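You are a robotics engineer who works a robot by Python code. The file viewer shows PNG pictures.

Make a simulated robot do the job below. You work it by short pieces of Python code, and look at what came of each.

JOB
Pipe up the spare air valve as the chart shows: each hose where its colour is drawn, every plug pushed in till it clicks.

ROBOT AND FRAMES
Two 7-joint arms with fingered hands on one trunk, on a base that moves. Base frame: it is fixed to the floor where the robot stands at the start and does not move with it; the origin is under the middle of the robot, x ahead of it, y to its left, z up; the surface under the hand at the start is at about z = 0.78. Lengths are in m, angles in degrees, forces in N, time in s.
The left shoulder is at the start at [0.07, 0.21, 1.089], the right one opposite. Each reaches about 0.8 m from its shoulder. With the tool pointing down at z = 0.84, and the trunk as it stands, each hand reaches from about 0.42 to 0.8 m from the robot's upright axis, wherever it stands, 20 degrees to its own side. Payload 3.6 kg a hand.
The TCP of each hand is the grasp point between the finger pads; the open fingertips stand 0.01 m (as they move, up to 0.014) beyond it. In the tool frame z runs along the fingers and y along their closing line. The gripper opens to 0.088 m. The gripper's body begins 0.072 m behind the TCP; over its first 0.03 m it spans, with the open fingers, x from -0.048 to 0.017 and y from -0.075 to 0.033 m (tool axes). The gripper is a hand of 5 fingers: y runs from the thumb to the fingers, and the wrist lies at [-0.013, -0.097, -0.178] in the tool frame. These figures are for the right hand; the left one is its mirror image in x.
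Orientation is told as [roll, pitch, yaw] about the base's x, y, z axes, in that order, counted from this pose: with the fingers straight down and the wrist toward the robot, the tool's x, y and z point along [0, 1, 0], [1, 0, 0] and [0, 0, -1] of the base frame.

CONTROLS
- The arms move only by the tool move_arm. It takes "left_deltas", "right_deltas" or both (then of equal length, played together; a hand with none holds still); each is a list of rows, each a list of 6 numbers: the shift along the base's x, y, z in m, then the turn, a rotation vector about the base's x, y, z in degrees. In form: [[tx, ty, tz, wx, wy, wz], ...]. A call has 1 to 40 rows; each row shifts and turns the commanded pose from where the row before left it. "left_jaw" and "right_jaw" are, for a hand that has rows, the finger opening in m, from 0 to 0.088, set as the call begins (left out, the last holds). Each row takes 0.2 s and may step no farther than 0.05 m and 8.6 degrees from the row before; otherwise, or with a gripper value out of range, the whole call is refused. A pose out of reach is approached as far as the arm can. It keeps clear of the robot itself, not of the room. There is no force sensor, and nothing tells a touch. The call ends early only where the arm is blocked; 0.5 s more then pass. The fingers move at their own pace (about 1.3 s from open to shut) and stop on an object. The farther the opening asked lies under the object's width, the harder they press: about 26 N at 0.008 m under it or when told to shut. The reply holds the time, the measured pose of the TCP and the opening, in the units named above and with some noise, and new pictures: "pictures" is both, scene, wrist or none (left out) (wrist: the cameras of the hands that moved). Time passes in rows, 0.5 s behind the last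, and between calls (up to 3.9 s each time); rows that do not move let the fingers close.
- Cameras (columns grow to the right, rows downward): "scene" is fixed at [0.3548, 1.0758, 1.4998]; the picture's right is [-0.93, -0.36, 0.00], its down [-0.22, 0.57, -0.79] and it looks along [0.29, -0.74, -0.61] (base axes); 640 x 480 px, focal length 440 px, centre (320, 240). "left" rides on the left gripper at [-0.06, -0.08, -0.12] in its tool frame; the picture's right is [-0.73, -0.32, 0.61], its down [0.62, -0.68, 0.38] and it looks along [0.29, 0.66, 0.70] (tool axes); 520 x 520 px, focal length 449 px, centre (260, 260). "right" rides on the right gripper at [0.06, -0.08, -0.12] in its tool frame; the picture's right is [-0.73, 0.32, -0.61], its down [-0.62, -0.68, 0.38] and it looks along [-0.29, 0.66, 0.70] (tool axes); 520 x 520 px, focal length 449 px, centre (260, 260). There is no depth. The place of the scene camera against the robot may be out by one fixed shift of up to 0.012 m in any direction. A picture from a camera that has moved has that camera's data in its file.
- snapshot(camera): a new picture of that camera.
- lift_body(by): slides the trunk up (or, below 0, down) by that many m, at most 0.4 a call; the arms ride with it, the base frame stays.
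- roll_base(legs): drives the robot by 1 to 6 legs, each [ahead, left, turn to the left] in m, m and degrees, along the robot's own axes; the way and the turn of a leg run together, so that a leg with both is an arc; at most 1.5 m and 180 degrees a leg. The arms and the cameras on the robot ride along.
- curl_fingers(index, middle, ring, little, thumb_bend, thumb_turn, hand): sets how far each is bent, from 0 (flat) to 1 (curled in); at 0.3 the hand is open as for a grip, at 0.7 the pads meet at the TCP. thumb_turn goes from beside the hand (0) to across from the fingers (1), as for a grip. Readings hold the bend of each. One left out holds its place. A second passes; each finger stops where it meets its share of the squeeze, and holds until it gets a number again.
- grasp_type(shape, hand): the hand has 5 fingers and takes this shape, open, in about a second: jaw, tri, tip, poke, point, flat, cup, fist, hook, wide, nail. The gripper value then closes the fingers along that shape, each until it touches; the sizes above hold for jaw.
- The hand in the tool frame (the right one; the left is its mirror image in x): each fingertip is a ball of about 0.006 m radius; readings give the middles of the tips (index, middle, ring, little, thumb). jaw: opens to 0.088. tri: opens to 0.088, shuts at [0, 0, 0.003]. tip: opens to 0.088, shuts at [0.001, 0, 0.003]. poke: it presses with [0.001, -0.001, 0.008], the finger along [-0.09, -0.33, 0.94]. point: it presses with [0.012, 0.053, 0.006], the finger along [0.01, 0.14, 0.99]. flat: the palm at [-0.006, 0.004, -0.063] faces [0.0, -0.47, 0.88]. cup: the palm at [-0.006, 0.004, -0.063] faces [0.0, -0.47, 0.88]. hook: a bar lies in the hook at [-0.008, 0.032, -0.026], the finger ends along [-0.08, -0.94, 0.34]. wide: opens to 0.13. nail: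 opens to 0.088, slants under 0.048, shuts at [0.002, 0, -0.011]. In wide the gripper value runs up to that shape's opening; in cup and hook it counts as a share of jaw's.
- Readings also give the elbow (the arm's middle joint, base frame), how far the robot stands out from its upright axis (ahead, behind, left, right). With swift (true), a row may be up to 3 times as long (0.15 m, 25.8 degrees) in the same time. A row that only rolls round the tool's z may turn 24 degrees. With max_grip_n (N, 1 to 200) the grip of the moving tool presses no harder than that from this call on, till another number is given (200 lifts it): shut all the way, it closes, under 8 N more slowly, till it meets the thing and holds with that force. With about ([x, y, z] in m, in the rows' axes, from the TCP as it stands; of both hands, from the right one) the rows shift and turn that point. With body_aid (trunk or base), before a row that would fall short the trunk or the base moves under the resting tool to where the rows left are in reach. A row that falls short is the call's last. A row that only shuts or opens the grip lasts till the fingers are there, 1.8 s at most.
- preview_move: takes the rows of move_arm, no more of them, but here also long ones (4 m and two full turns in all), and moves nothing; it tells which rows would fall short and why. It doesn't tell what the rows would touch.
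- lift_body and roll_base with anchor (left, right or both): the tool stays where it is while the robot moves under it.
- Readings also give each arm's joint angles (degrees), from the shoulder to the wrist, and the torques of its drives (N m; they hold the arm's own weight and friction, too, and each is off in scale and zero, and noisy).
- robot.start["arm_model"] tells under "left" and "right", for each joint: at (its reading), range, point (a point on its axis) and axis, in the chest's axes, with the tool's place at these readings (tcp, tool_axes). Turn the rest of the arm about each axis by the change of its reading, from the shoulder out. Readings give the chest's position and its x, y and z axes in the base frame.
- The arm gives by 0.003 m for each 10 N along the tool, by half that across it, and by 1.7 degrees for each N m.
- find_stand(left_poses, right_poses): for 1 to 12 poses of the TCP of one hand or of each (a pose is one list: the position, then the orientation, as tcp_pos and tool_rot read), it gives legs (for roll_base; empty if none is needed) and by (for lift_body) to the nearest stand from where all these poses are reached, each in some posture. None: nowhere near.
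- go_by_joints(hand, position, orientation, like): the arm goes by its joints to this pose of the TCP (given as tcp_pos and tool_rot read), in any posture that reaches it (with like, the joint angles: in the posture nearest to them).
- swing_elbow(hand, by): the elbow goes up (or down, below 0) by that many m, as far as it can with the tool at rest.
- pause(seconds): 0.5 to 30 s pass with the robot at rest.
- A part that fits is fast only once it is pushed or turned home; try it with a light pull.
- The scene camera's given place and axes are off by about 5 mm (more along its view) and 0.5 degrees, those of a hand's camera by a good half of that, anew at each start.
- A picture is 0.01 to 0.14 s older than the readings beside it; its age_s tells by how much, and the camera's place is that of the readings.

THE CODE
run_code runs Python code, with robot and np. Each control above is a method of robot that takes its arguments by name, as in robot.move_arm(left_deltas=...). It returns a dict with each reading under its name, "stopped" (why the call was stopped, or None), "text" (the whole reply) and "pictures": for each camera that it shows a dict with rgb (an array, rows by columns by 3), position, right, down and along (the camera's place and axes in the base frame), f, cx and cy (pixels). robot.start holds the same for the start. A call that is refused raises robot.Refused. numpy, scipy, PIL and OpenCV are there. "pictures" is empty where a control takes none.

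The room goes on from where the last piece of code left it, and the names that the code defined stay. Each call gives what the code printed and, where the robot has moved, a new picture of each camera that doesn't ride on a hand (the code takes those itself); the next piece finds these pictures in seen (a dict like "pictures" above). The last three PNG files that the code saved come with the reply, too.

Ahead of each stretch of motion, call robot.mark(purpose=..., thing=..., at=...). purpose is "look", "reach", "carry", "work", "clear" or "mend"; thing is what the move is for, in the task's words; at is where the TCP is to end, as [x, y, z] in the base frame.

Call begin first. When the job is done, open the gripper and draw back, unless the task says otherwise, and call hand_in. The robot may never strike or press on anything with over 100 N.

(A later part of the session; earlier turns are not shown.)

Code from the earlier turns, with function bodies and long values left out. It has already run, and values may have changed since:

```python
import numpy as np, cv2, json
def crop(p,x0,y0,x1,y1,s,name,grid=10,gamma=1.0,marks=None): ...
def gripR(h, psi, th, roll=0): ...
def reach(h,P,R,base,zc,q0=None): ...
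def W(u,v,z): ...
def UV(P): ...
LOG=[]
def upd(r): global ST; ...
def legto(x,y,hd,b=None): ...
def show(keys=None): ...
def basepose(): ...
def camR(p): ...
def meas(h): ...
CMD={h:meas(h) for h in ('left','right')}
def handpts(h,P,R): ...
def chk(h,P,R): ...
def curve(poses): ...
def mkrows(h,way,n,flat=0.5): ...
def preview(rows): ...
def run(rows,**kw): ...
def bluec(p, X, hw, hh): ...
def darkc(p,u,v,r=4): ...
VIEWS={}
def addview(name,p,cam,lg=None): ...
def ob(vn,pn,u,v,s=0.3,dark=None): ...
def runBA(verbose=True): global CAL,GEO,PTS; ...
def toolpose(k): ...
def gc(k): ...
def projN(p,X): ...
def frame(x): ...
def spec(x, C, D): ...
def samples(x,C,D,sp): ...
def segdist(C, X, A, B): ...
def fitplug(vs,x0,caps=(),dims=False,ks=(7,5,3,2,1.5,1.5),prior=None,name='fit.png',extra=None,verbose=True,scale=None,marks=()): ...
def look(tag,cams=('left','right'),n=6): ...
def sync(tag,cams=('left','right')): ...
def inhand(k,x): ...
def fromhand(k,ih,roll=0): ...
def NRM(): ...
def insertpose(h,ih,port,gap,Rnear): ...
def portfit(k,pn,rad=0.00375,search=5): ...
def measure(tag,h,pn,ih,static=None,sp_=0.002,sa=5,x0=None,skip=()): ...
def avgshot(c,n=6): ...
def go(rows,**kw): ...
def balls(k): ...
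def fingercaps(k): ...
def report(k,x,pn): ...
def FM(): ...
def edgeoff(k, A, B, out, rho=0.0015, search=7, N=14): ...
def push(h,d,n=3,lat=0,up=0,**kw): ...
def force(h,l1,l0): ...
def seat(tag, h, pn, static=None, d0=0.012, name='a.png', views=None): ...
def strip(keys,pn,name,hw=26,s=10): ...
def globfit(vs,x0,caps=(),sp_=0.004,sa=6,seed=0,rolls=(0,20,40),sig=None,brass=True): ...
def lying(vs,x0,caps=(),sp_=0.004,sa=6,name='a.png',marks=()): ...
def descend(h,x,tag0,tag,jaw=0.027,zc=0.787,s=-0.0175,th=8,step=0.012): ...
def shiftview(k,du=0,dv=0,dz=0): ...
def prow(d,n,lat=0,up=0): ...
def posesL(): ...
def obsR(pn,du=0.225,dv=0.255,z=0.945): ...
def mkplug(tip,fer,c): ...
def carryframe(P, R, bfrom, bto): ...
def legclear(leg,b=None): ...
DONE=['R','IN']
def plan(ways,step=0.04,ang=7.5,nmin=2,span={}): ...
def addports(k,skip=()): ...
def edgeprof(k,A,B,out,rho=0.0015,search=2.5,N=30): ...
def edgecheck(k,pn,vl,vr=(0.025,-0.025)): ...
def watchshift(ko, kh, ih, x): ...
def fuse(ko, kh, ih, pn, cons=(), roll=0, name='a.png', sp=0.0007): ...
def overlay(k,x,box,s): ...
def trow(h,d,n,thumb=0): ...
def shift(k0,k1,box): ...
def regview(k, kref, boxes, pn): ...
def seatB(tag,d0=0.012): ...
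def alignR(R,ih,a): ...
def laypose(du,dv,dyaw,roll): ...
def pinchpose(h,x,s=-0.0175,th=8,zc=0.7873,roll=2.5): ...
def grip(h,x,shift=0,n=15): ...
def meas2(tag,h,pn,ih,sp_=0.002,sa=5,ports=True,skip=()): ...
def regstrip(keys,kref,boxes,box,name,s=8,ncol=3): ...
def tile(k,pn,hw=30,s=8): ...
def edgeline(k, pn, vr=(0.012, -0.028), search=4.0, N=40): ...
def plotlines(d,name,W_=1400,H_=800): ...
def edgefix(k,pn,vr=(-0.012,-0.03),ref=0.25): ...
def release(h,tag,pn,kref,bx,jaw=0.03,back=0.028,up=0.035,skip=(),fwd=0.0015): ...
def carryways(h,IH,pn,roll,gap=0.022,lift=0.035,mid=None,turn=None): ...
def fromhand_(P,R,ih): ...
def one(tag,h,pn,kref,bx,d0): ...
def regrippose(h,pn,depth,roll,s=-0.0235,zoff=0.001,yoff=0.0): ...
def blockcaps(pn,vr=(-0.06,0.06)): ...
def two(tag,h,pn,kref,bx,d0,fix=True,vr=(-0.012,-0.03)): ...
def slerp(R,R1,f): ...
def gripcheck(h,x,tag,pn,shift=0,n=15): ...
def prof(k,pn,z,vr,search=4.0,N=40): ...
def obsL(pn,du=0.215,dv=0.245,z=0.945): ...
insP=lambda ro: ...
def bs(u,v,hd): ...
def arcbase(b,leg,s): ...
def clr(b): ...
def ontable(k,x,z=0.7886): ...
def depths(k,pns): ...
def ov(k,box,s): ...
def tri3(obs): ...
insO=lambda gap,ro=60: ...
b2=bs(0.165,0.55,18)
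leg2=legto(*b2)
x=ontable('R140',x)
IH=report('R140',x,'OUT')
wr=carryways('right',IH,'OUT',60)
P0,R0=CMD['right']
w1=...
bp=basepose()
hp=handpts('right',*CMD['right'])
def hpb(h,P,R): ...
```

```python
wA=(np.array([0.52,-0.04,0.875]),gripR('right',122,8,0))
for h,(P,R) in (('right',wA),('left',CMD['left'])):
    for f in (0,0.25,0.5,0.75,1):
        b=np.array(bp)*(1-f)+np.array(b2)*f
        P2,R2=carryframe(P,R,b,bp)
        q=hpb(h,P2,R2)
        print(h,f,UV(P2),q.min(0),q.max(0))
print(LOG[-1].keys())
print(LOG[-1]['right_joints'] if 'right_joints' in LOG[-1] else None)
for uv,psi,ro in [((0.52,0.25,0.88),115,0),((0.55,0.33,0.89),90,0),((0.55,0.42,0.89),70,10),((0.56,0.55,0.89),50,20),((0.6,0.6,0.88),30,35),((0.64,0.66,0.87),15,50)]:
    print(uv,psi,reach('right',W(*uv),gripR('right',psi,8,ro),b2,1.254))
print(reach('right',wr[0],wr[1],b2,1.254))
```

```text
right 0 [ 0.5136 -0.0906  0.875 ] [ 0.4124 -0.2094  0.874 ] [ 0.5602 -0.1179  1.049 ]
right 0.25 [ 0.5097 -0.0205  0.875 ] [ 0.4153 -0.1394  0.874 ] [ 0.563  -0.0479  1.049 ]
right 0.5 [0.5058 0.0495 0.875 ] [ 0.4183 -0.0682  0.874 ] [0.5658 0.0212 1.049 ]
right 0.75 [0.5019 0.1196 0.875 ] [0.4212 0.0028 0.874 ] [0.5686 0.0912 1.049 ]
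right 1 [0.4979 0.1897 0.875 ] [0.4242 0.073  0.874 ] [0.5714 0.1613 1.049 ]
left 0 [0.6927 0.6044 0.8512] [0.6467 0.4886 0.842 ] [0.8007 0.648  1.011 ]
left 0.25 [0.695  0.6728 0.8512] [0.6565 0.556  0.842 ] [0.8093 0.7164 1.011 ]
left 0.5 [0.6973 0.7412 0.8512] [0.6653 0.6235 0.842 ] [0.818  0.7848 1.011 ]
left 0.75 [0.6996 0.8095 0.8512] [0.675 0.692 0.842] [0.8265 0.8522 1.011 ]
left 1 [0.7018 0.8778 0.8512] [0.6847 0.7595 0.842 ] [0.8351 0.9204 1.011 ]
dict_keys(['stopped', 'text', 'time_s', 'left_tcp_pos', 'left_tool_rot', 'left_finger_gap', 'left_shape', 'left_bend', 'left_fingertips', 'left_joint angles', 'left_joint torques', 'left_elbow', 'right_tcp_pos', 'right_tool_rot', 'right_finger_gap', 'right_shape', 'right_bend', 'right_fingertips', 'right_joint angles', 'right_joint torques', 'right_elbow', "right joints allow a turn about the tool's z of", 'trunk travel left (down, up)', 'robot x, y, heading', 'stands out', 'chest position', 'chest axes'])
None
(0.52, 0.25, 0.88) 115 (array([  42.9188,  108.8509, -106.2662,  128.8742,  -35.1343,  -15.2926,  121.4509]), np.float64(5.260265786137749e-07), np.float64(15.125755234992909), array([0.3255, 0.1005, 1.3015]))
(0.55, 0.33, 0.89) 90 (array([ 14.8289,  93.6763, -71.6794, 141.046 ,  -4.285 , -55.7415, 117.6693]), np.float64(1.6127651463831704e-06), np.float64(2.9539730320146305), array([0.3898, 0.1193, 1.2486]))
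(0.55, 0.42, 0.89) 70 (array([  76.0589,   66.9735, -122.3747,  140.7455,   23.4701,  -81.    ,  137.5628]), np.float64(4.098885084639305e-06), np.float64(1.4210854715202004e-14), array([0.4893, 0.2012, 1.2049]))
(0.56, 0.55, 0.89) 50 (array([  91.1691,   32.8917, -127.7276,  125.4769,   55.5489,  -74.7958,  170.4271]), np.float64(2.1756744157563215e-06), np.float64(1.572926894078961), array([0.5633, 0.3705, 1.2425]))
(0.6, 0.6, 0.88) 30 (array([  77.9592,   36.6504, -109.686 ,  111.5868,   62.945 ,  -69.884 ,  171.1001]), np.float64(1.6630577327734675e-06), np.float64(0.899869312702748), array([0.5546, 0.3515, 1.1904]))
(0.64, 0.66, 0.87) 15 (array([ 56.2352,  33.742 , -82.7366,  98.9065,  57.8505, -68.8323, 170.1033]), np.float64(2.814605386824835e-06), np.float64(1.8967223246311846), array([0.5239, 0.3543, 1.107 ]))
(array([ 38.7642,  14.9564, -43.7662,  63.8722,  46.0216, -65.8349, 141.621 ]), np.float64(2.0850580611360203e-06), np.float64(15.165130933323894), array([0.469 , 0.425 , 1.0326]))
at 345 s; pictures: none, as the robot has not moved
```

```python
for v,psis in [(0.19,(122,105,90)),(0.28,(100,85,70)),(0.37,(75,60,45)),(0.46,(50,35,20)),(0.56,(30,15))]:
    for u in (0.58,0.65):
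        for psi in psis:
            out=[]
            for ro in (0,25,45,60):
                q,e,m,el=reach('right',W(u,v,0.885),gripR('right',psi,8,ro),b2,1.254)
                out.append('%3.0f/%4.1f'%(m,e*1000))
            print(v,u,psi,out)
```

```text
0.19 0.58 122 [' 33/ 0.0', ' 37/ 0.0', ' 15/ 0.0', '  5/ 0.0']
0.19 0.58 105 [' 27/ 0.0', ' 34/ 0.0', ' 19/ 0.0', '  6/ 0.0']
0.19 0.58 90 [' 22/ 0.0', ' 32/ 0.0', ' 24/ 0.0', '  7/ 0.0']
0.19 0.65 122 [' 34/ 0.0', ' 34/ 0.0', ' 13/ 0.0', '  5/ 0.0']
0.19 0.65 105 [' 37/ 0.0', ' 38/ 0.0', ' 14/ 0.0', '  4/ 0.0']
0.19 0.65 90 [' 32/ 0.0', ' 39/ 0.0', ' 16/ 0.0', '  5/ 0.0']
0.28 0.58 100 [' 14/ 0.0', ' 24/ 0.0', ' 18/ 0.0', '  9/ 0.0']
0.28 0.58 85 [' 10/ 0.0', ' 21/ 0.0', ' 21/ 0.0', ' 11/ 0.0']
0.28 0.58 70 ['  8/ 0.0', ' 19/ 0.0', ' 26/ 0.0', ' 15/ 0.0']
0.28 0.65 100 [' 25/ 0.0', ' 31/ 0.0', ' 16/ 0.0', '  7/ 0.0']
0.28 0.65 85 [' 21/ 0.0', ' 31/ 0.0', ' 18/ 0.0', '  9/ 0.0']
0.28 0.65 70 [' 19/ 0.0', ' 28/ 0.0', ' 20/ 0.0', ' 12/ 0.0']
0.37 0.58 75 ['  4/ 0.0', ' 15/ 0.0', ' 21/ 0.0', ' 17/ 0.0']
0.37 0.58 60 ['  0/ 9.4', ' 14/ 0.0', ' 23/ 0.0', ' 22/ 0.0']
0.37 0.58 45 ['  0/25.3', ' 11/ 0.0', ' 24/ 0.0', ' 28/ 0.0']
0.37 0.65 75 [' 11/ 0.0', ' 21/ 0.0', ' 20/ 0.0', ' 14/ 0.0']
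0.37 0.65 60 ['  1/ 0.0', ' 18/ 0.0', ' 22/ 0.0', ' 18/ 0.0']
0.37 0.65 45 ['  0/ 0.0', ' 15/ 0.0', ' 23/ 0.0', ' 23/ 0.0']
0.46 0.58 50 ['  0/26.8', '  9/ 0.0', ' 21/ 0.0', ' 26/ 0.0']
0.46 0.58 35 ['  0/50.7', '  6/ 0.0', ' 20/ 0.0', ' 27/ 0.0']
0.46 0.58 20 ['  0/74.1', '  0/11.8', ' 13/ 0.0', ' 22/ 0.0']
0.46 0.65 50 ['  1/ 0.0', ' 13/ 0.0', ' 22/ 0.0', ' 24/ 0.0']
0.46 0.65 35 ['  0/10.3', ' 11/ 0.0', ' 22/ 0.0', ' 28/ 0.0']
0.46 0.65 20 ['  0/33.2', '  4/ 0.0', ' 18/ 0.0', ' 31/ 0.0']
0.56 0.58 30 ['  0/59.4', '  0/12.8', ' 10/ 0.0', ' 24/ 0.0']
0.56 0.58 15 ['  0/69.3', '  0/53.8', '  0/ 0.0', ' 12/ 0.0']
0.56 0.65 30 ['  0/18.4', '  5/ 0.0', ' 18/ 0.0', ' 28/ 0.0']
0.56 0.65 15 ['  0/32.2', '  0/15.6', '  4/ 0.0', ' 20/ 0.0']
at 345 s; pictures: none, as the robot has not moved
```

```python
P0,R0=CMD['right']
wA=(np.array([0.56,-0.035,0.885]),gripR('right',120,8,15))
print(chk('right',*wA))
rows=plan({'right':[(P0+np.array([0,0,0.012]),R0),(P0+np.array([0,0.005,0.04]),R0),wA]})
print({k:len(v) for k,v in rows.items()})
robot.mark(purpose='carry',thing='blue hose plug to SUPPLY OUT',at=[float(a) for a in wr[0]])
r=go(rows)
look('141',cams=('right',),n=2)
```

```text
(array([ 27., 110., -83., 117.,  95., -12.,  -0.]), np.float64(0.0), 27, array([ 0.38, -0.21,  1.32]))
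{'right': 12}
right t 347.9 tcp [ 0.5618 -0.0361  0.8842] err mm [ 1.8 -1.1 -0.8] deg [ 0.08  0.05 -0.23] q [-1.5, 113.4, -63.9, 117.2, 19.2, 2.1, 81.7] gap 0.0066
at 348 s; pictures: scene
```

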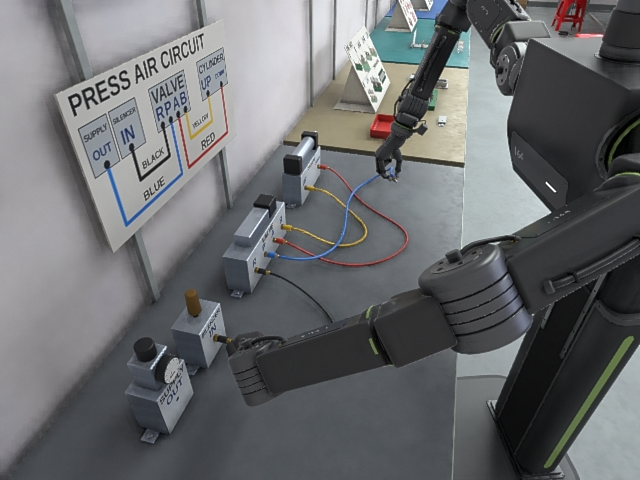

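```python
print(LOG[-1]['right_fingertips'],LOG[-1]['right_bend'])
print(type(VIEWS) if 'VIEWS' in globals() else None)
p=robot.snapshot(camera='right')['pictures']['right']
from PIL import Image
Image.fromarray(p['rgb']).resize((1040,1040),Image.BICUBIC).save('a.png')
crop(seen['scene'],330,120,450,240,8,'b.png')
```

```text
[[0.0077, 0.0093, 0.0035], [-0.0056, 0.0099, 0.0042], [-0.0215, -0.0046, -0.0551], [-0.0311, -0.0039, -0.0593], [-0.0015, -0.0118, 0.0012]] [0.67, 0.66, 1.0, 1.0, 0.65, 1.0]
<class 'dict'>
at 348 s; pictures: a.png, b.png
```

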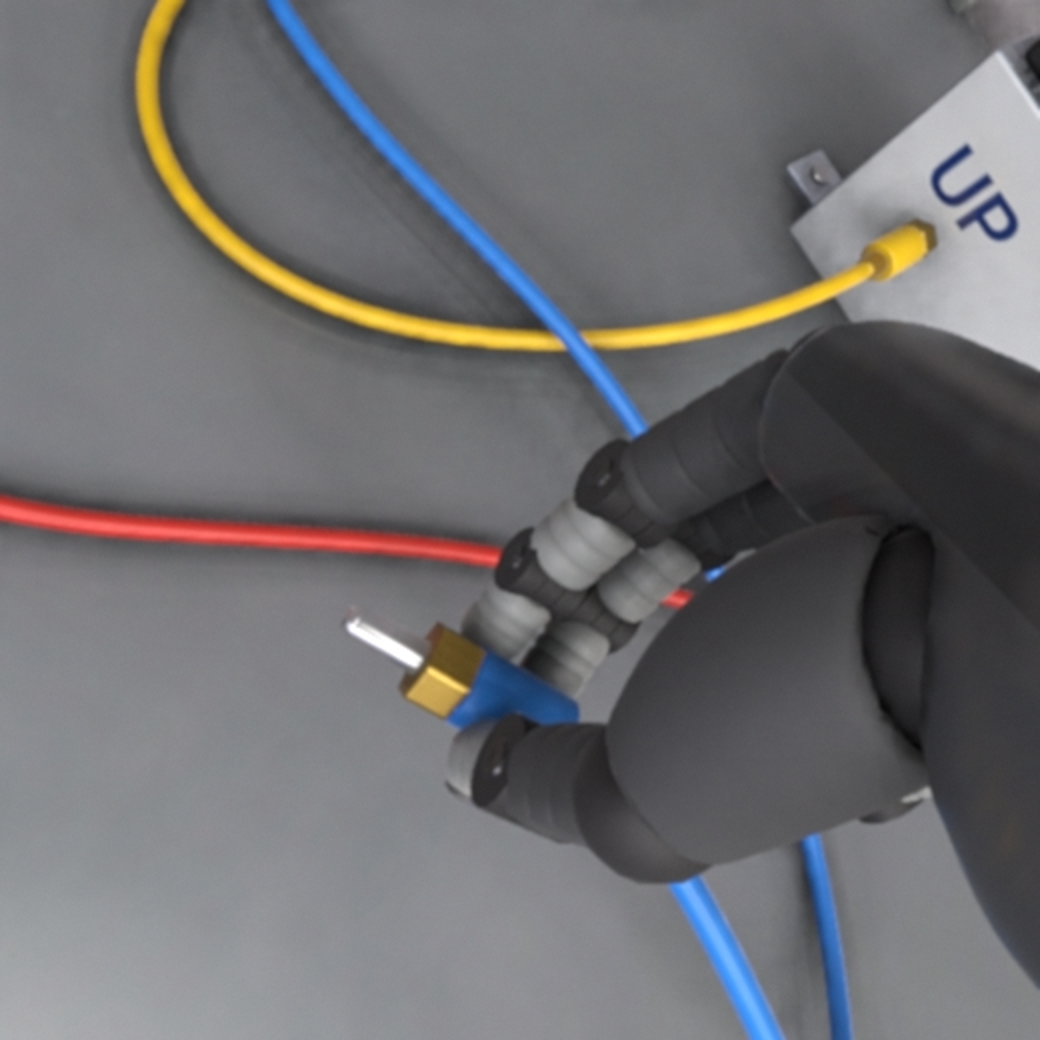

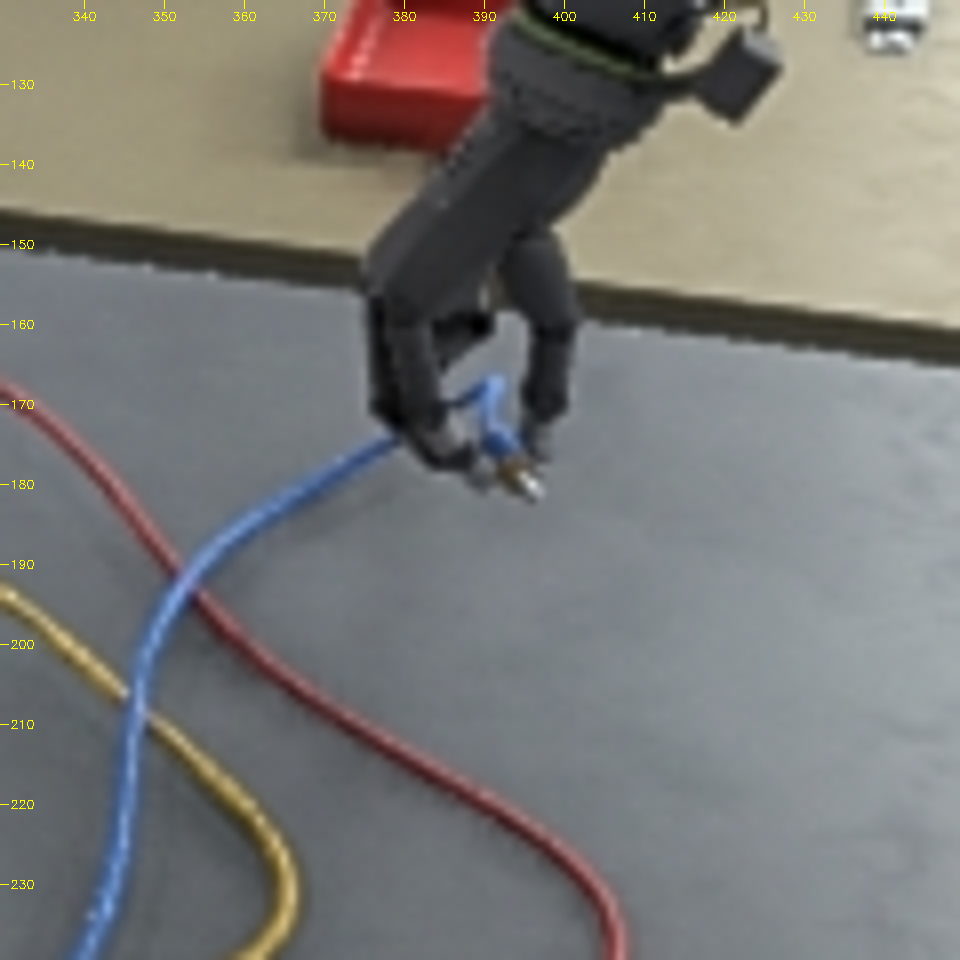

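```python
bp=basepose()
P,R=CMD['left']
for f in (0,0.25,0.5,0.75,1):
    b=np.array(bp)*(1-f)+np.array(b2)*f
    P2,R2=carryframe(P,R,b,bp)
    hp=handpts('left',P2,R2)
    print(f,{k:np.round(UV(v),3).tolist() for k,v in hp.items()})
print({k:np.round(UV(PTS[k]),3).tolist() for k in PTS if k.startswith('su') or k.startswith('si')})
print(handpts('left',P,R), UV(P))
print(legto(*b2), leg2)
```

```text
0 {'tcp': [0.749, 0.533, 0.851], 'thumb': [0.726, 0.577, 0.842], 'index': [0.766, 0.489, 0.857], 'little': [0.801, 0.511, 0.876], 'knuck': [0.751, 0.505, 0.906], 'wrist': [0.698, 0.648, 1.011], 'cam': [0.647, 0.591, 0.955]}
0.25 {'tcp': [0.757, 0.602, 0.851], 'thumb': [0.734, 0.645, 0.842], 'index': [0.775, 0.556, 0.857], 'little': [0.809, 0.579, 0.876], 'knuck': [0.76, 0.573, 0.906], 'wrist': [0.707, 0.716, 1.011], 'cam': [0.656, 0.66, 0.955]}
0.5 {'tcp': [0.766, 0.669, 0.851], 'thumb': [0.744, 0.713, 0.842], 'index': [0.784, 0.624, 0.857], 'little': [0.818, 0.645, 0.876], 'knuck': [0.768, 0.64, 0.906], 'wrist': [0.717, 0.784, 1.011], 'cam': [0.665, 0.729, 0.955]}
0.75 {'tcp': [0.775, 0.737, 0.851], 'thumb': [0.753, 0.781, 0.842], 'index': [0.792, 0.691, 0.857], 'little': [0.826, 0.713, 0.876], 'knuck': [0.777, 0.709, 0.906], 'wrist': [0.727, 0.852, 1.011], 'cam': [0.675, 0.797, 0.955]}
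1 {'tcp': [0.783, 0.804, 0.851], 'thumb': [0.762, 0.849, 0.842], 'index': [0.801, 0.758, 0.857], 'little': [0.835, 0.78, 0.876], 'knuck': [0.784, 0.776, 0.906], 'wrist': [0.736, 0.921, 1.011], 'cam': [0.684, 0.865, 0.955]}
{'si_lb': [0.811, 0.583, 0.782], 'si_lt': [0.811, 0.583, 0.88], 'si_rb': [0.81, 0.5, 0.782], 'si_rt': [0.81, 0.5, 0.88], 'su_lb': [0.811, 0.723, 0.782], 'su_lt': [0.811, 0.723, 0.88], 'su_rb': [0.811, 0.64, 0.782], 'su_rt': [0.811, 0.64, 0.88]}
{'tcp': [0.693, 0.604, 0.851], 'thumb': [0.666, 0.645, 0.842], 'index': [0.715, 0.561, 0.857], 'little': [0.747, 0.587, 0.876], 'knuck': [0.698, 0.576, 0.906], 'wrist': [0.631, 0.713, 1.011], 'cam': [0.586, 0.651, 0.955]} [0.6927 0.6044 0.8512]
[0.09194231223880782, 0.2770791433762384, -2.045138064239058] [0.09158736325851352, 0.2760333912593937, -2.0503029617784065]
at 348 s; pictures: none, as the robot has not moved
```

```python
robot.mark(purpose='carry',thing='blue hose plug to SUPPLY OUT',at=[float(a) for a in wr[0]])
r=robot.roll_base(legs=[legto(*b2)])
upd(r)
print(r['stopped'],r['robot x, y, heading'],r['chest position'])
for h in ('left','right'):
    CMD[h]=meas(h); print(h,UV(CMD[h][0]))
print(LOG[-1]['right_joint angles'],LOG[-1]['right_finger_gap'])
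look('142',n=6)
show(['L142','R142'])
```

```text
None [0.1034, 0.5603, 23.7] [0.1096, 0.5617, 1.2519]
left [0.7025 0.8711 0.8496]
right [0.5364 0.184  0.8845]
[-1.3, 113.3, -64.1, 117.2, 19.2, 2.2, 81.6] 0.0074
Traceback (most recent call last):
  File "code218", line 9, in <module>
    show(['L142','R142'])
    ~~~~^^^^^^^^^^^^^^^^^
  File "code11", line 4, in show
    print(k,ST[k])
            ~~^^^
KeyError: 'L142'
at 350 s; pictures: scene
```

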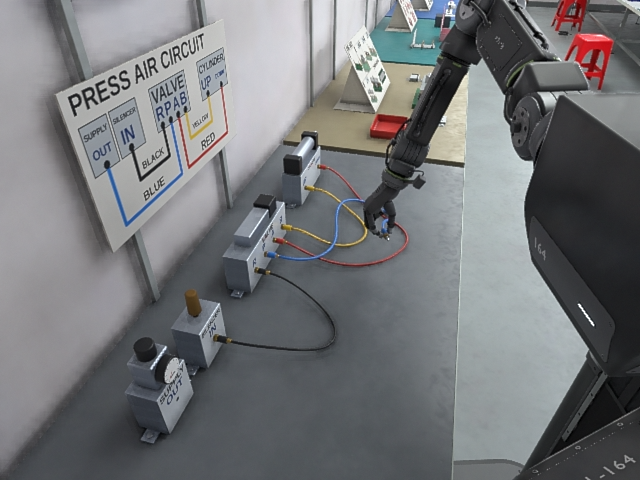

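```python
V=VIEWS['L142']; print(V.keys())
Image.fromarray(np.clip(V['rgb'],0,255).astype('uint8')).resize((1040,1040),Image.BICUBIC).save('a.png')
addports('L142',skip=DONE)
runBA()
```

```text
dict_keys(['p', 'cam', 'P', 'R', 'tips'])
Traceback (most recent call last):
  File "code219", line 2, in <module>
    Image.fromarray(np.clip(V['rgb'],0,255).astype('uint8')).resize((1040,1040),Image.BICUBIC).save('a.png')
                            ~^^^^^^^
KeyError: 'rgb'
at 350 s; pictures: none, as the robot has not moved
```

```python
Image.fromarray(np.clip(V['p']['rgb'],0,255).astype('uint8')).resize((1040,1040),Image.BICUBIC).save('a.png')
addports('L142',skip=DONE)
runBA()
print(DONE)
```

```text
L142 OUT [230.5  130.28] off [1.34 0.18] res 0.059 con 0.88
rms 0.5687654700196828
left [-2.3 -0.4 -1.9] [-0.17  0.01  0.13] sd [0.4 0.4 0.5]
right [-3.2  0.2  2.7] [ 0.14 -0.16  0.1 ] sd [0.3 0.3 0.4]
scene [-0.6  1.1 -2.5] [0.25 0.22 0.27] sd [3.9 3.3 1.9]
face u,yaw,port z,table z,top z [0.8079 5.3381 0.8253 0.7818 0.8804] [0.0002 0.0301 0.0004 0.0005 0.0004]
R92 [-0.6  0.4 -0. ] [0.   0.   0.05]
L95 [-0.  -0.3 -0. ] [-0.    0.   -0.01]
R103 [0.1 0.  0.3] [ 0.01 -0.01 -0.  ]
L106 [ 0.3 -0.1 -0. ] [-0.   -0.   -0.01]
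R114 [ 0.3 -0.2 -0. ] [-0.   -0.   -0.03]
L117 [ 0.  -0.5  0.1] [-0.   -0.   -0.01]
L125 [0.1 0.1 0.1] [-0.   -0.    0.01]
R128 [-0.7 -0.3 -0. ] [-0.  0. -0.]
L142 [0.4 0.1 0.5] [-0.03 -0.02  0.03]
  big ('S0', 'UP', 304.22033898305085) [-0.2 -2.2]
  big ('R3', 'su_rt', 84.8) [-1.5  2.4]
  big ('R3', 'si_rt', 184.6) [-2.7  1.1]
  big ('L0', 'su_lt', 77.3) [-6.5  0. ]
  big ('L4', 'R4', 0) [-0.1  2.3]
['R', 'IN', 'B', 'UP', 'A', 'DOWN', 'P']
at 350 s; pictures: a.png
```

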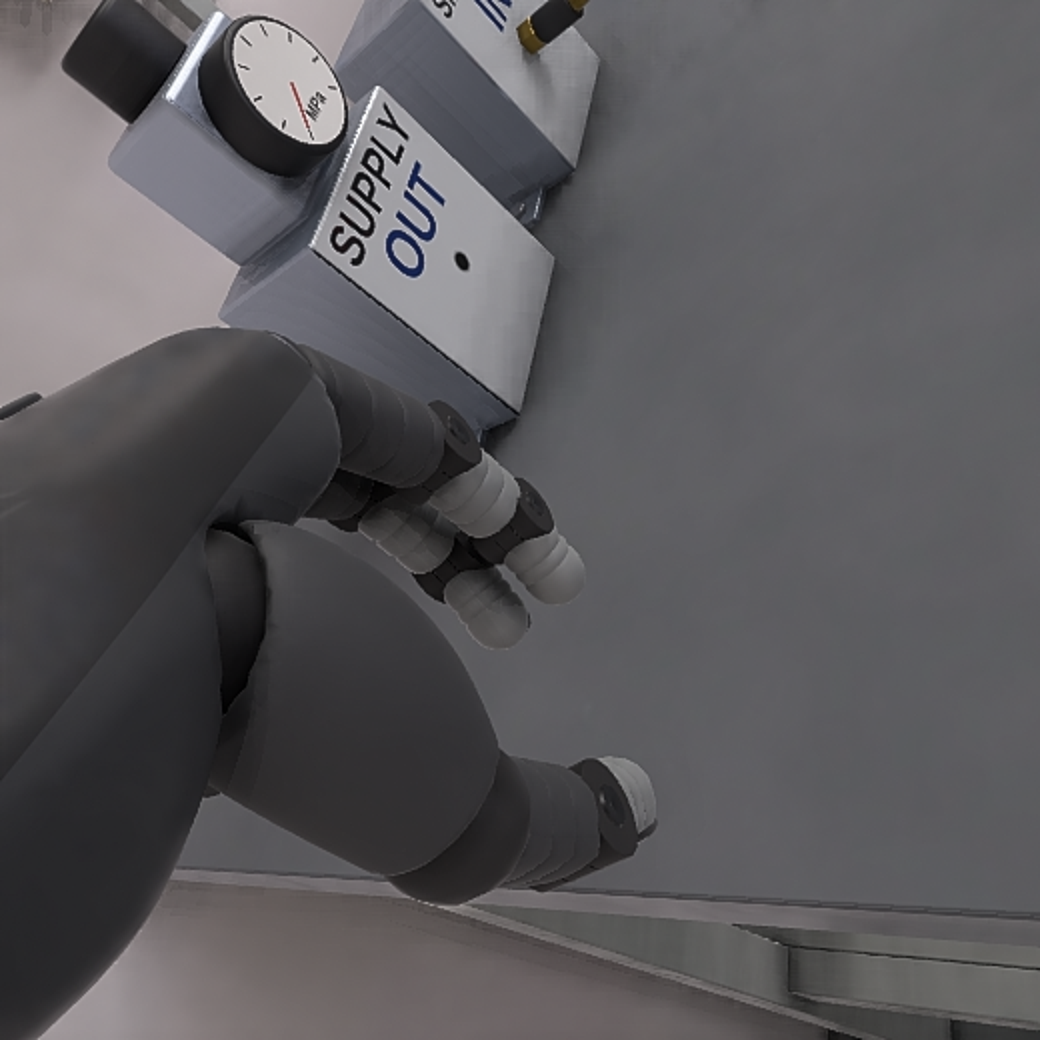

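```python
wr=carryways('right',IH,'OUT',60)
ways=[(W(0.59,0.30,0.89),gripR('right',88,8,30)),(W(0.63,0.43,0.888),gripR('right',54,8,45)),(W(0.67,0.56,0.878),gripR('right',24,8,57)),(W(0.715,0.655,0.848),slerp(gripR('right',24,8,57),wr[1],0.85)),(wr[0],wr[1])]
for P,R in ways:
    print(chk('right',P,R)[:3]); print('   ',handpts('right',P,R))
print(handpts('right',*insO(-0.014)[:2]))
print(handpts('left',*CMD['left']))
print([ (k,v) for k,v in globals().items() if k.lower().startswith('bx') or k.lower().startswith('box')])
```

```text
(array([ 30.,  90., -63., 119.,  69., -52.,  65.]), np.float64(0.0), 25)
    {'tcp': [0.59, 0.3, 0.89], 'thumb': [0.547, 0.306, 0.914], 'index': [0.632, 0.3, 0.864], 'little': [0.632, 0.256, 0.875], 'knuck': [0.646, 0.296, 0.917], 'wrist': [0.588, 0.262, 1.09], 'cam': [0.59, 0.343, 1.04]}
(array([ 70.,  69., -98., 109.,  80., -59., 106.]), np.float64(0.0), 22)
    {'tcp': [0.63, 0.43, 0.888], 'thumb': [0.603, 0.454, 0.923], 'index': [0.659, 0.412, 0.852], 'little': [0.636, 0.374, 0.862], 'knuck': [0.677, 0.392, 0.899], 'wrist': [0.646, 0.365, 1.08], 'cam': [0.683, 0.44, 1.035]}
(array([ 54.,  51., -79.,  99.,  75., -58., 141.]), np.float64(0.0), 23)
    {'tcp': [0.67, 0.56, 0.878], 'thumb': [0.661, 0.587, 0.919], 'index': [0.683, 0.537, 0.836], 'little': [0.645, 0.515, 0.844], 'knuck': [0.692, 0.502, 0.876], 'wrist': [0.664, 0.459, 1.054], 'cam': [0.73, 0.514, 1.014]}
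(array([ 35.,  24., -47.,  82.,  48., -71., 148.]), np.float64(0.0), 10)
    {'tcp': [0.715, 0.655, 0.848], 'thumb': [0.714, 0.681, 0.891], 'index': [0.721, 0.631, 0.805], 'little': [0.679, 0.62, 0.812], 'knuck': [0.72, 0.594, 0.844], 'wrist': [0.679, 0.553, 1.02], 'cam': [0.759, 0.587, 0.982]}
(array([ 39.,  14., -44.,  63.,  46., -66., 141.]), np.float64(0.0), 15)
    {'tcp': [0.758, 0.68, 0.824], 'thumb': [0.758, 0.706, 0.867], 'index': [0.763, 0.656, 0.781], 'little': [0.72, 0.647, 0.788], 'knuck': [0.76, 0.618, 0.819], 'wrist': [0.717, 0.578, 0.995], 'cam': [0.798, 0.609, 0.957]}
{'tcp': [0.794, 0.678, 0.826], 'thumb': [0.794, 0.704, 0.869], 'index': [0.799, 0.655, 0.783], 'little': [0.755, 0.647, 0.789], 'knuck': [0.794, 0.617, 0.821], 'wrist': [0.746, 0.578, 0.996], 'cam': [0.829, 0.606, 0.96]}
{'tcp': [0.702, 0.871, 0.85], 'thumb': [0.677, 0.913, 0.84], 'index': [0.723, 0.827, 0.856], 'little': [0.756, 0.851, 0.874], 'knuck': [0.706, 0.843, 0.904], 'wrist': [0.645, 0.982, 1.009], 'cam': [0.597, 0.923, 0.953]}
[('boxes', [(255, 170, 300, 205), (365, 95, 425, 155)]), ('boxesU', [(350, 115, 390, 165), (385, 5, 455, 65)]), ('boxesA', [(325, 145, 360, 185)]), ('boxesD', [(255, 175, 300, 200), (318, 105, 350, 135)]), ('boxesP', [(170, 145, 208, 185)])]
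at 350 s; pictures: none, as the robot has not moved
```

```python
rows=plan({'right':ways},step=0.035,ang=7.0)
print({k:len(v) for k,v in rows.items()})
robot.mark(purpose='carry',thing='blue hose plug to SUPPLY OUT',at=[float(a) for a in wr[0]])
r=go(rows)
look('143')
boxesO=[(160,50,210,135),(118,12,172,75)]
print(regview('L143','L142',boxesO,'OUT'))
Image.fromarray(np.hstack([np.clip(VIEWS[k]['p']['rgb'],0,255).astype('uint8') for k in ('L143','R143')])).resize((1560,780),Image.BICUBIC).save('b.png')
print(LOG[-1]['right_fingertips'],LOG[-1]['chest position'])
```

```text
{'right': 28}
right t 357.5 tcp [0.6878 0.7501 0.8255] err mm [-0.3 -0.5  1.4] deg [-0.1  0.   0.2] q [45.0, 19.7, -57.9, 65.2, 55.2, -60.5, 147.8] gap 0.0088
[ 0.475 -0.215]
[[0.0067, 0.0081, 0.0018], [-0.0066, 0.0099, 0.0032], [-0.0215, -0.0046, -0.0551], [-0.0311, -0.0039, -0.0593], [-0.0021, -0.0116, 0.0026]] [0.1109, 0.5628, 1.2504]
at 357 s; pictures: scene, b.png
```

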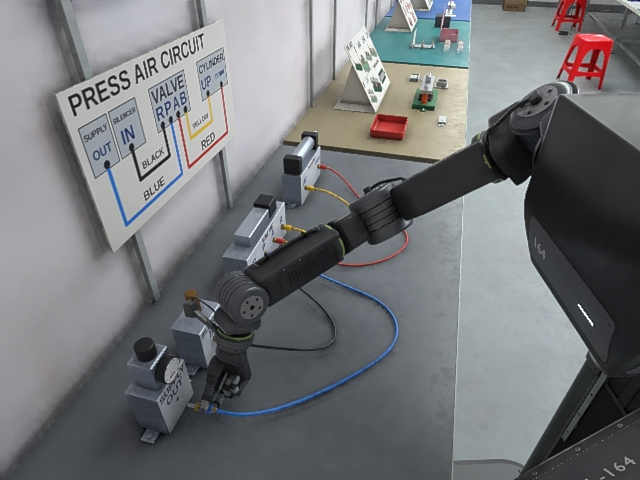

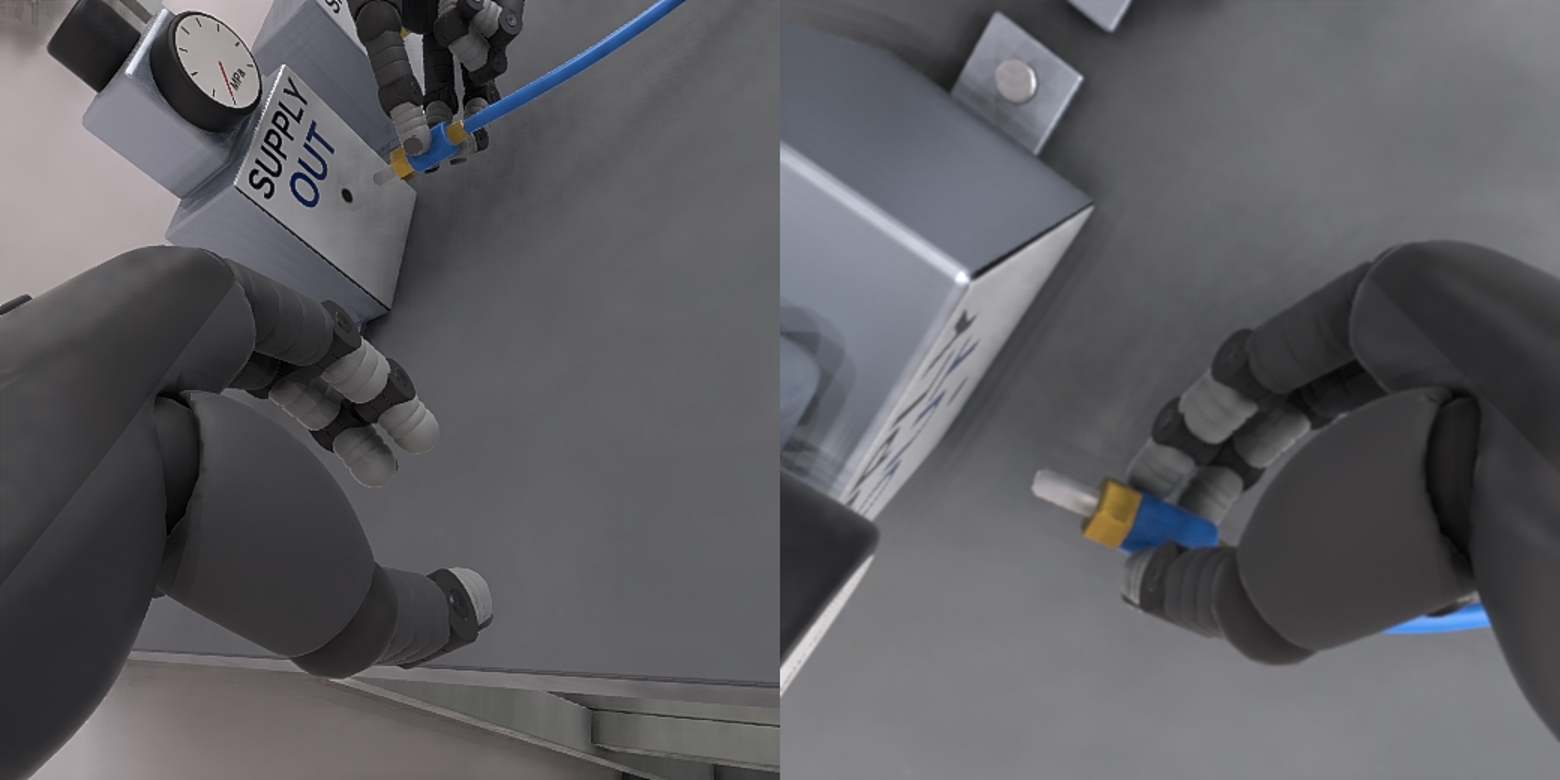

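```python
x,IH2=meas2('143','right','OUT',IH,ports=False,skip=DONE)
```

```text
glob [2.04, 1.97, 1.96]
plug [ 0.7023  0.7588  0.8263 13.0977  5.227  -8.1199] sd [0.06 0.06 0.07] [0.3 0.3 1. ] cost 42.0 n [72, 52] 
tip in -24.25 left 6.38 up 2.33 mm; yaw 7.8 pitch 5.2;  [s -10.9 dy -10.4 out 4.0] [s -23.7 dy -10.4 out -0.2] [s -16.4 dy 10.1 out 2.0] inhand [14.8 -3.8  8.2] [ 0.965 -0.143  0.219]
at 357 s; pictures: a.png
```

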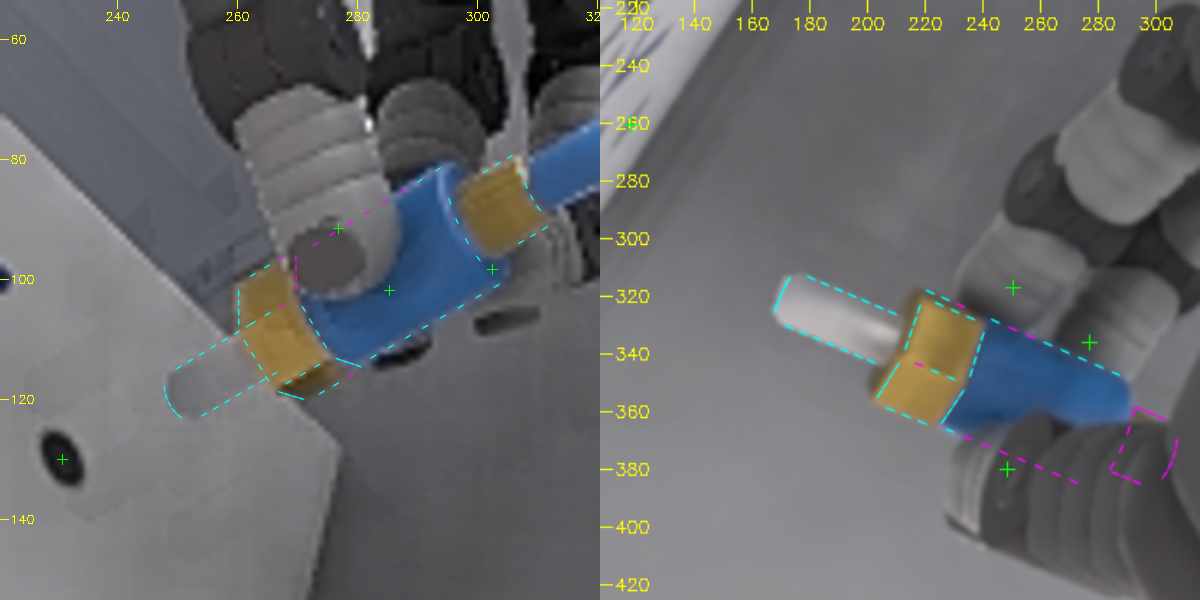

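```python
import cv2
from PIL import ImageDraw
def blk(k,box,s,name):
    c=gc(k)
    im=Image.fromarray(np.clip(VIEWS[k]['p']['rgb'],0,255).astype('uint8')).crop(box).resize(((box[2]-box[0])*s,(box[3]-box[1])*s),Image.BICUBIC)
    d=ImageDraw.Draw(im)
    cs=[PTS[n] for n in ('su_lb','su_lt','su_rt','su_rb')]
    segs=[(cs[i],cs[(i+1)%4]) for i in range(4)]+[(cs[2],cs[2]+NRM()*0.06),(cs[3],cs[3]+NRM()*0.06),(cs[1],cs[1]+NRM()*0.06)]
    for A,B in segs:
        for t in np.linspace(0,1,25):
            u,v=np.ravel(projN(c,np.array([A+(B-A)*t])))[:2]
            X,Y=(u+0.5-box[0])*s,(v+0.5-box[1])*s
            d.ellipse([X-1.5,Y-1.5,X+1.5,Y+1.5],fill=(255,0,0))
    im.save(name)
blk('R143',(0,70,230,360),4,'a.png')
blk('L143',(140,30,300,220),6,'b.png')
```

```text
at 357 s; pictures: a.png, b.png
```

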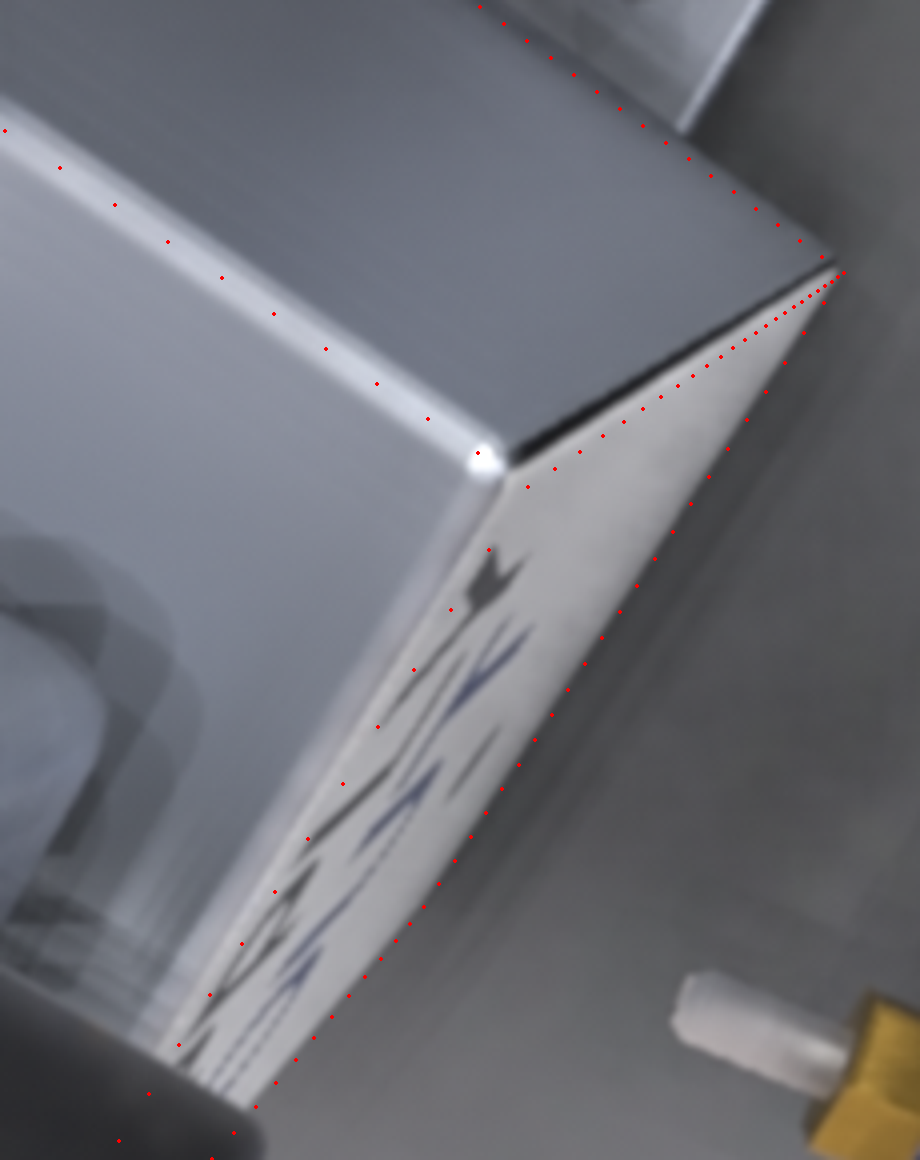

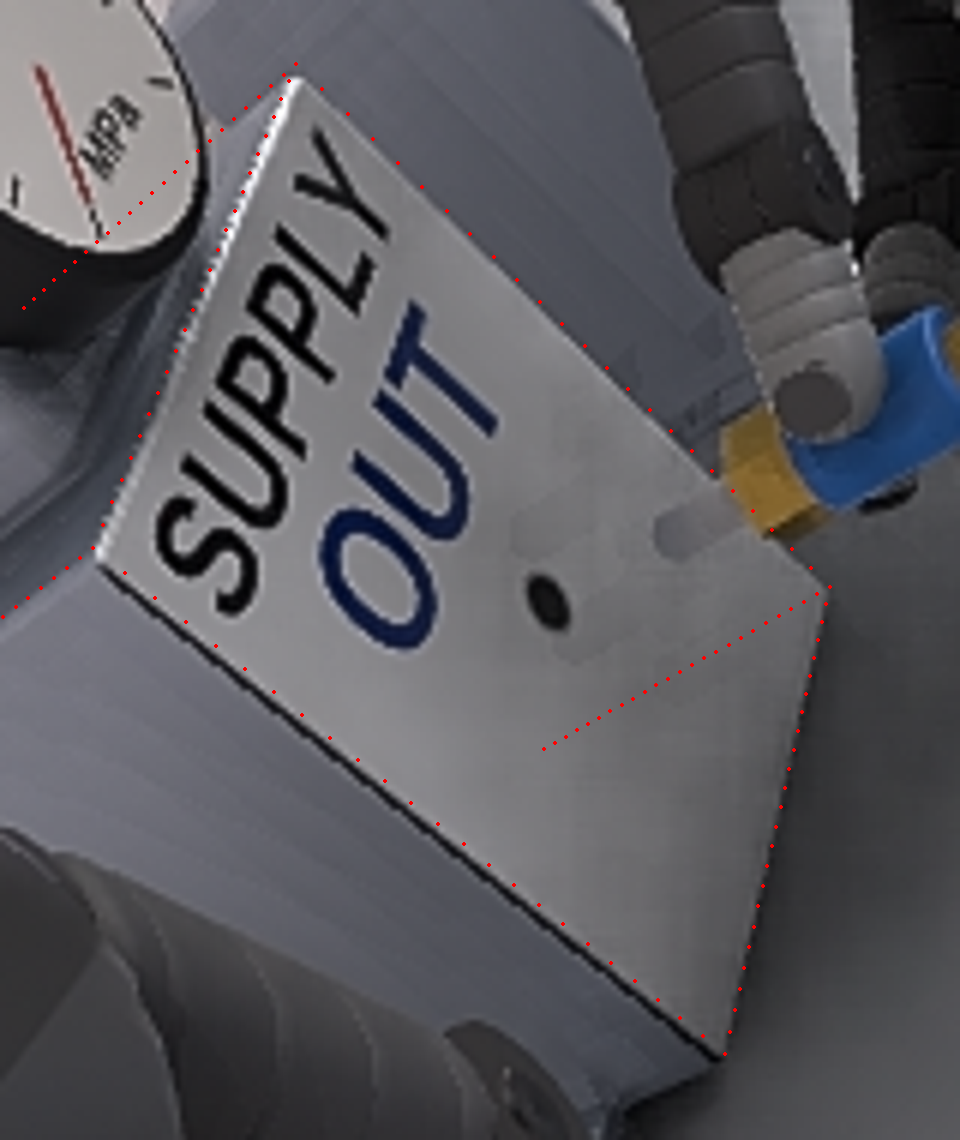

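```python
print(projN(gc('R143'),np.array([PTS['OUT']])), projN(gc('L143'),np.array([PTS['OUT']])))
crop(VIEWS['R143']['p'],100,243,136,279,24,'b.png',grid=4)
g=VIEWS['R143']['p']['rgb'].astype(float).mean(2)
sub=g[248:275,108:129]
yy,xx=np.mgrid[248:275,108:129]
# darkness along the slit
dirv=np.array([51,-75.]);dirv/=np.linalg.norm(dirv); nv=np.array([dirv[1],-dirv[0]])
from scipy.ndimage import map_coordinates
c0=np.array([117.9,260.9])
for t in range(-15,16,1):
    vals=[map_coordinates(g,[[c0[1]+t*dirv[1]+s*nv[1]],[c0[0]+t*dirv[0]+s*nv[0]]],order=1)[0] for s in (-3,-2,-1,0,1,2,3)]
    print(t,np.round(vals).astype(int))
```

```text
[[118.4306 260.9569]] [[230.9003 130.0513]]
-15 [152 154 155 156 158 159 160]
-14 [152 154 156 156 157 159 161]
-13 [154 156 156 154 154 158 160]
-12 [154 157 155 151 151 156 160]
-11 [154 157 154 146 146 155 160]
-10 [154 156 152 141 141 152 160]
-9 [152 154 149 135 133 149 158]
-8 [151 153 147 131 130 147 159]
-7 [150 152 145 128 127 146 158]
-6 [149 152 143 127 126 146 158]
-5 [149 151 143 123 125 144 156]
-4 [150 151 141 123 123 144 156]
-3 [150 150 141 121 123 143 156]
-2 [150 150 139 121 121 145 157]
-1 [150 151 139 120 123 145 158]
0 [149 150 138 118 122 145 157]
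1 [148 150 137 118 122 145 156]
2 [149 149 138 116 122 143 154]
3 [149 149 137 119 122 143 154]
4 [148 149 137 118 124 143 154]
5 [147 148 136 120 125 146 154]
6 [147 148 137 120 128 146 155]
7 [147 147 137 122 128 147 155]
8 [147 149 138 125 131 148 155]
9 [148 148 139 126 133 149 155]
10 [148 149 140 130 136 150 155]
11 [147 147 142 133 140 151 155]
12 [146 148 145 141 144 152 154]
13 [146 148 148 146 148 152 155]
14 [146 149 149 149 151 153 156]
15 [148 150 150 151 153 155 157]
at 357 s; pictures: b.png
```

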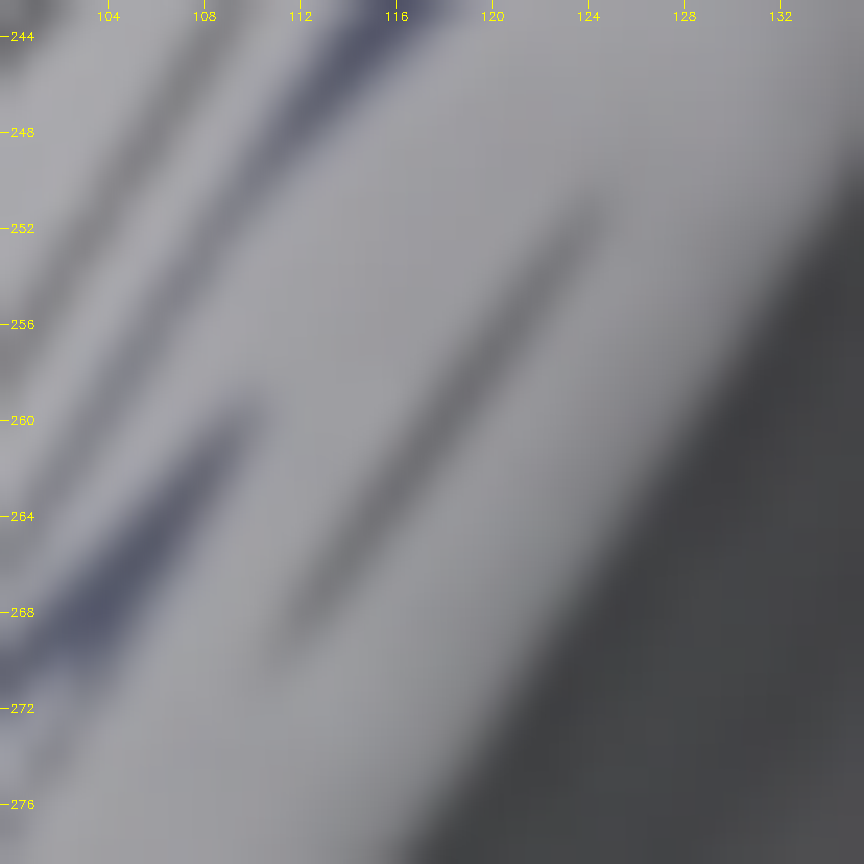

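```python
IH=IH2
sync('143')
for gp in (0.002,-0.009):
    P,R=insertpose('right',IH,'OUT',gp,CMD['right'][1])
    print(gp,chk('right',P,R)[:3],handpts('right',P,R))
    print(FM().T@R)
P,R=regrippose('right','OUT',0.009,60,s=-0.0233,zoff=0.0012)
print(handpts('right',P,R)); print(FM().T@R)
P,R=regrippose('right','OUT',0.014,60,s=-0.0233,zoff=0.0012)
print(handpts('right',P,R))
```

```text
0.002 (array([ 43.,  13., -44.,  57.,  49., -67., 147.]), np.float64(0.0), 14) {'tcp': [0.778, 0.677, 0.826], 'thumb': [0.786, 0.703, 0.869], 'index': [0.777, 0.653, 0.783], 'little': [0.733, 0.65, 0.794], 'knuck': [0.772, 0.616, 0.822], 'wrist': [0.74, 0.581, 1.001], 'cam': [0.821, 0.601, 0.956]}
[[ 0.9652 -0.1432  0.2188]
 [-0.2613 -0.4932  0.8298]
 [-0.0109 -0.8581 -0.5134]]
-0.009 (array([ 47.,  13., -48.,  52.,  53., -65., 146.]), np.float64(0.0), 16) {'tcp': [0.789, 0.677, 0.826], 'thumb': [0.797, 0.703, 0.869], 'index': [0.788, 0.653, 0.783], 'little': [0.744, 0.65, 0.794], 'knuck': [0.783, 0.616, 0.822], 'wrist': [0.751, 0.581, 1.001], 'cam': [0.832, 0.601, 0.956]}
[[ 0.9652 -0.1432  0.2188]
 [-0.2613 -0.4932  0.8298]
 [-0.0109 -0.8581 -0.5134]]
{'tcp': [0.783, 0.681, 0.826], 'thumb': [0.783, 0.707, 0.869], 'index': [0.788, 0.658, 0.783], 'little': [0.745, 0.648, 0.79], 'knuck': [0.785, 0.619, 0.821], 'wrist': [0.744, 0.579, 0.997], 'cam': [0.825, 0.611, 0.959]}
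[[ 0.9903 -0.      0.1392]
 [-0.1205 -0.5     0.8576]
 [ 0.0696 -0.866  -0.4951]]
{'tcp': [0.788, 0.681, 0.826], 'thumb': [0.788, 0.707, 0.869], 'index': [0.793, 0.658, 0.783], 'little': [0.75, 0.648, 0.79], 'knuck': [0.79, 0.619, 0.821], 'wrist': [0.749, 0.579, 0.997], 'cam': [0.83, 0.611, 0.959]}
at 357 s; pictures: none, as the robot has not moved
```

```python
P,R=insertpose('right',IH,'OUT',0.002,CMD['right'][1])
Pin=insertpose('right',IH,'OUT',-0.014,CMD['right'][1])[0]
robot.mark(purpose='work',thing='push blue plug into SUPPLY OUT',at=[float(a) for a in Pin])
r=go(plan({'right':[(P,R)]},step=0.007,ang=2.5))
look('144')
print(regview('L144','L142',boxesO,'OUT'))
x,IH2=meas2('144','right','OUT',IH,sp_=0.001,sa=2,ports=False)
```

```text
right t 359.9 tcp [0.71   0.7505 0.8258] err mm [ 1.4  0.5 -0.5] deg [ 0.38 -0.13 -0.15] q [47.4, 16.3, -55.3, 56.7, 57.4, -62.3, 150.6] gap 0.01
[ 0.38 -0.17]
glob [1.67, 1.64, 1.62]
plug [ 0.7268  0.7551  0.8222  2.4191 -6.5537 -6.8717] sd [0.11 0.14 0.13] [0.4 0.3 1.3] cost 51.3 n [67, 36] 
tip in -0.09 left -2.10 up -4.63 mm; yaw -2.9 pitch -6.6;  [s -10.3 dy -10.2 out 2.0] [s -23.5 dy -10.6 out -0.7] [s -16.6 dy 11.2 out 1.8] inhand [15.8 -1.7  7.8] [ 0.971 -0.018  0.238]
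at 360 s; pictures: scene, a.png
```

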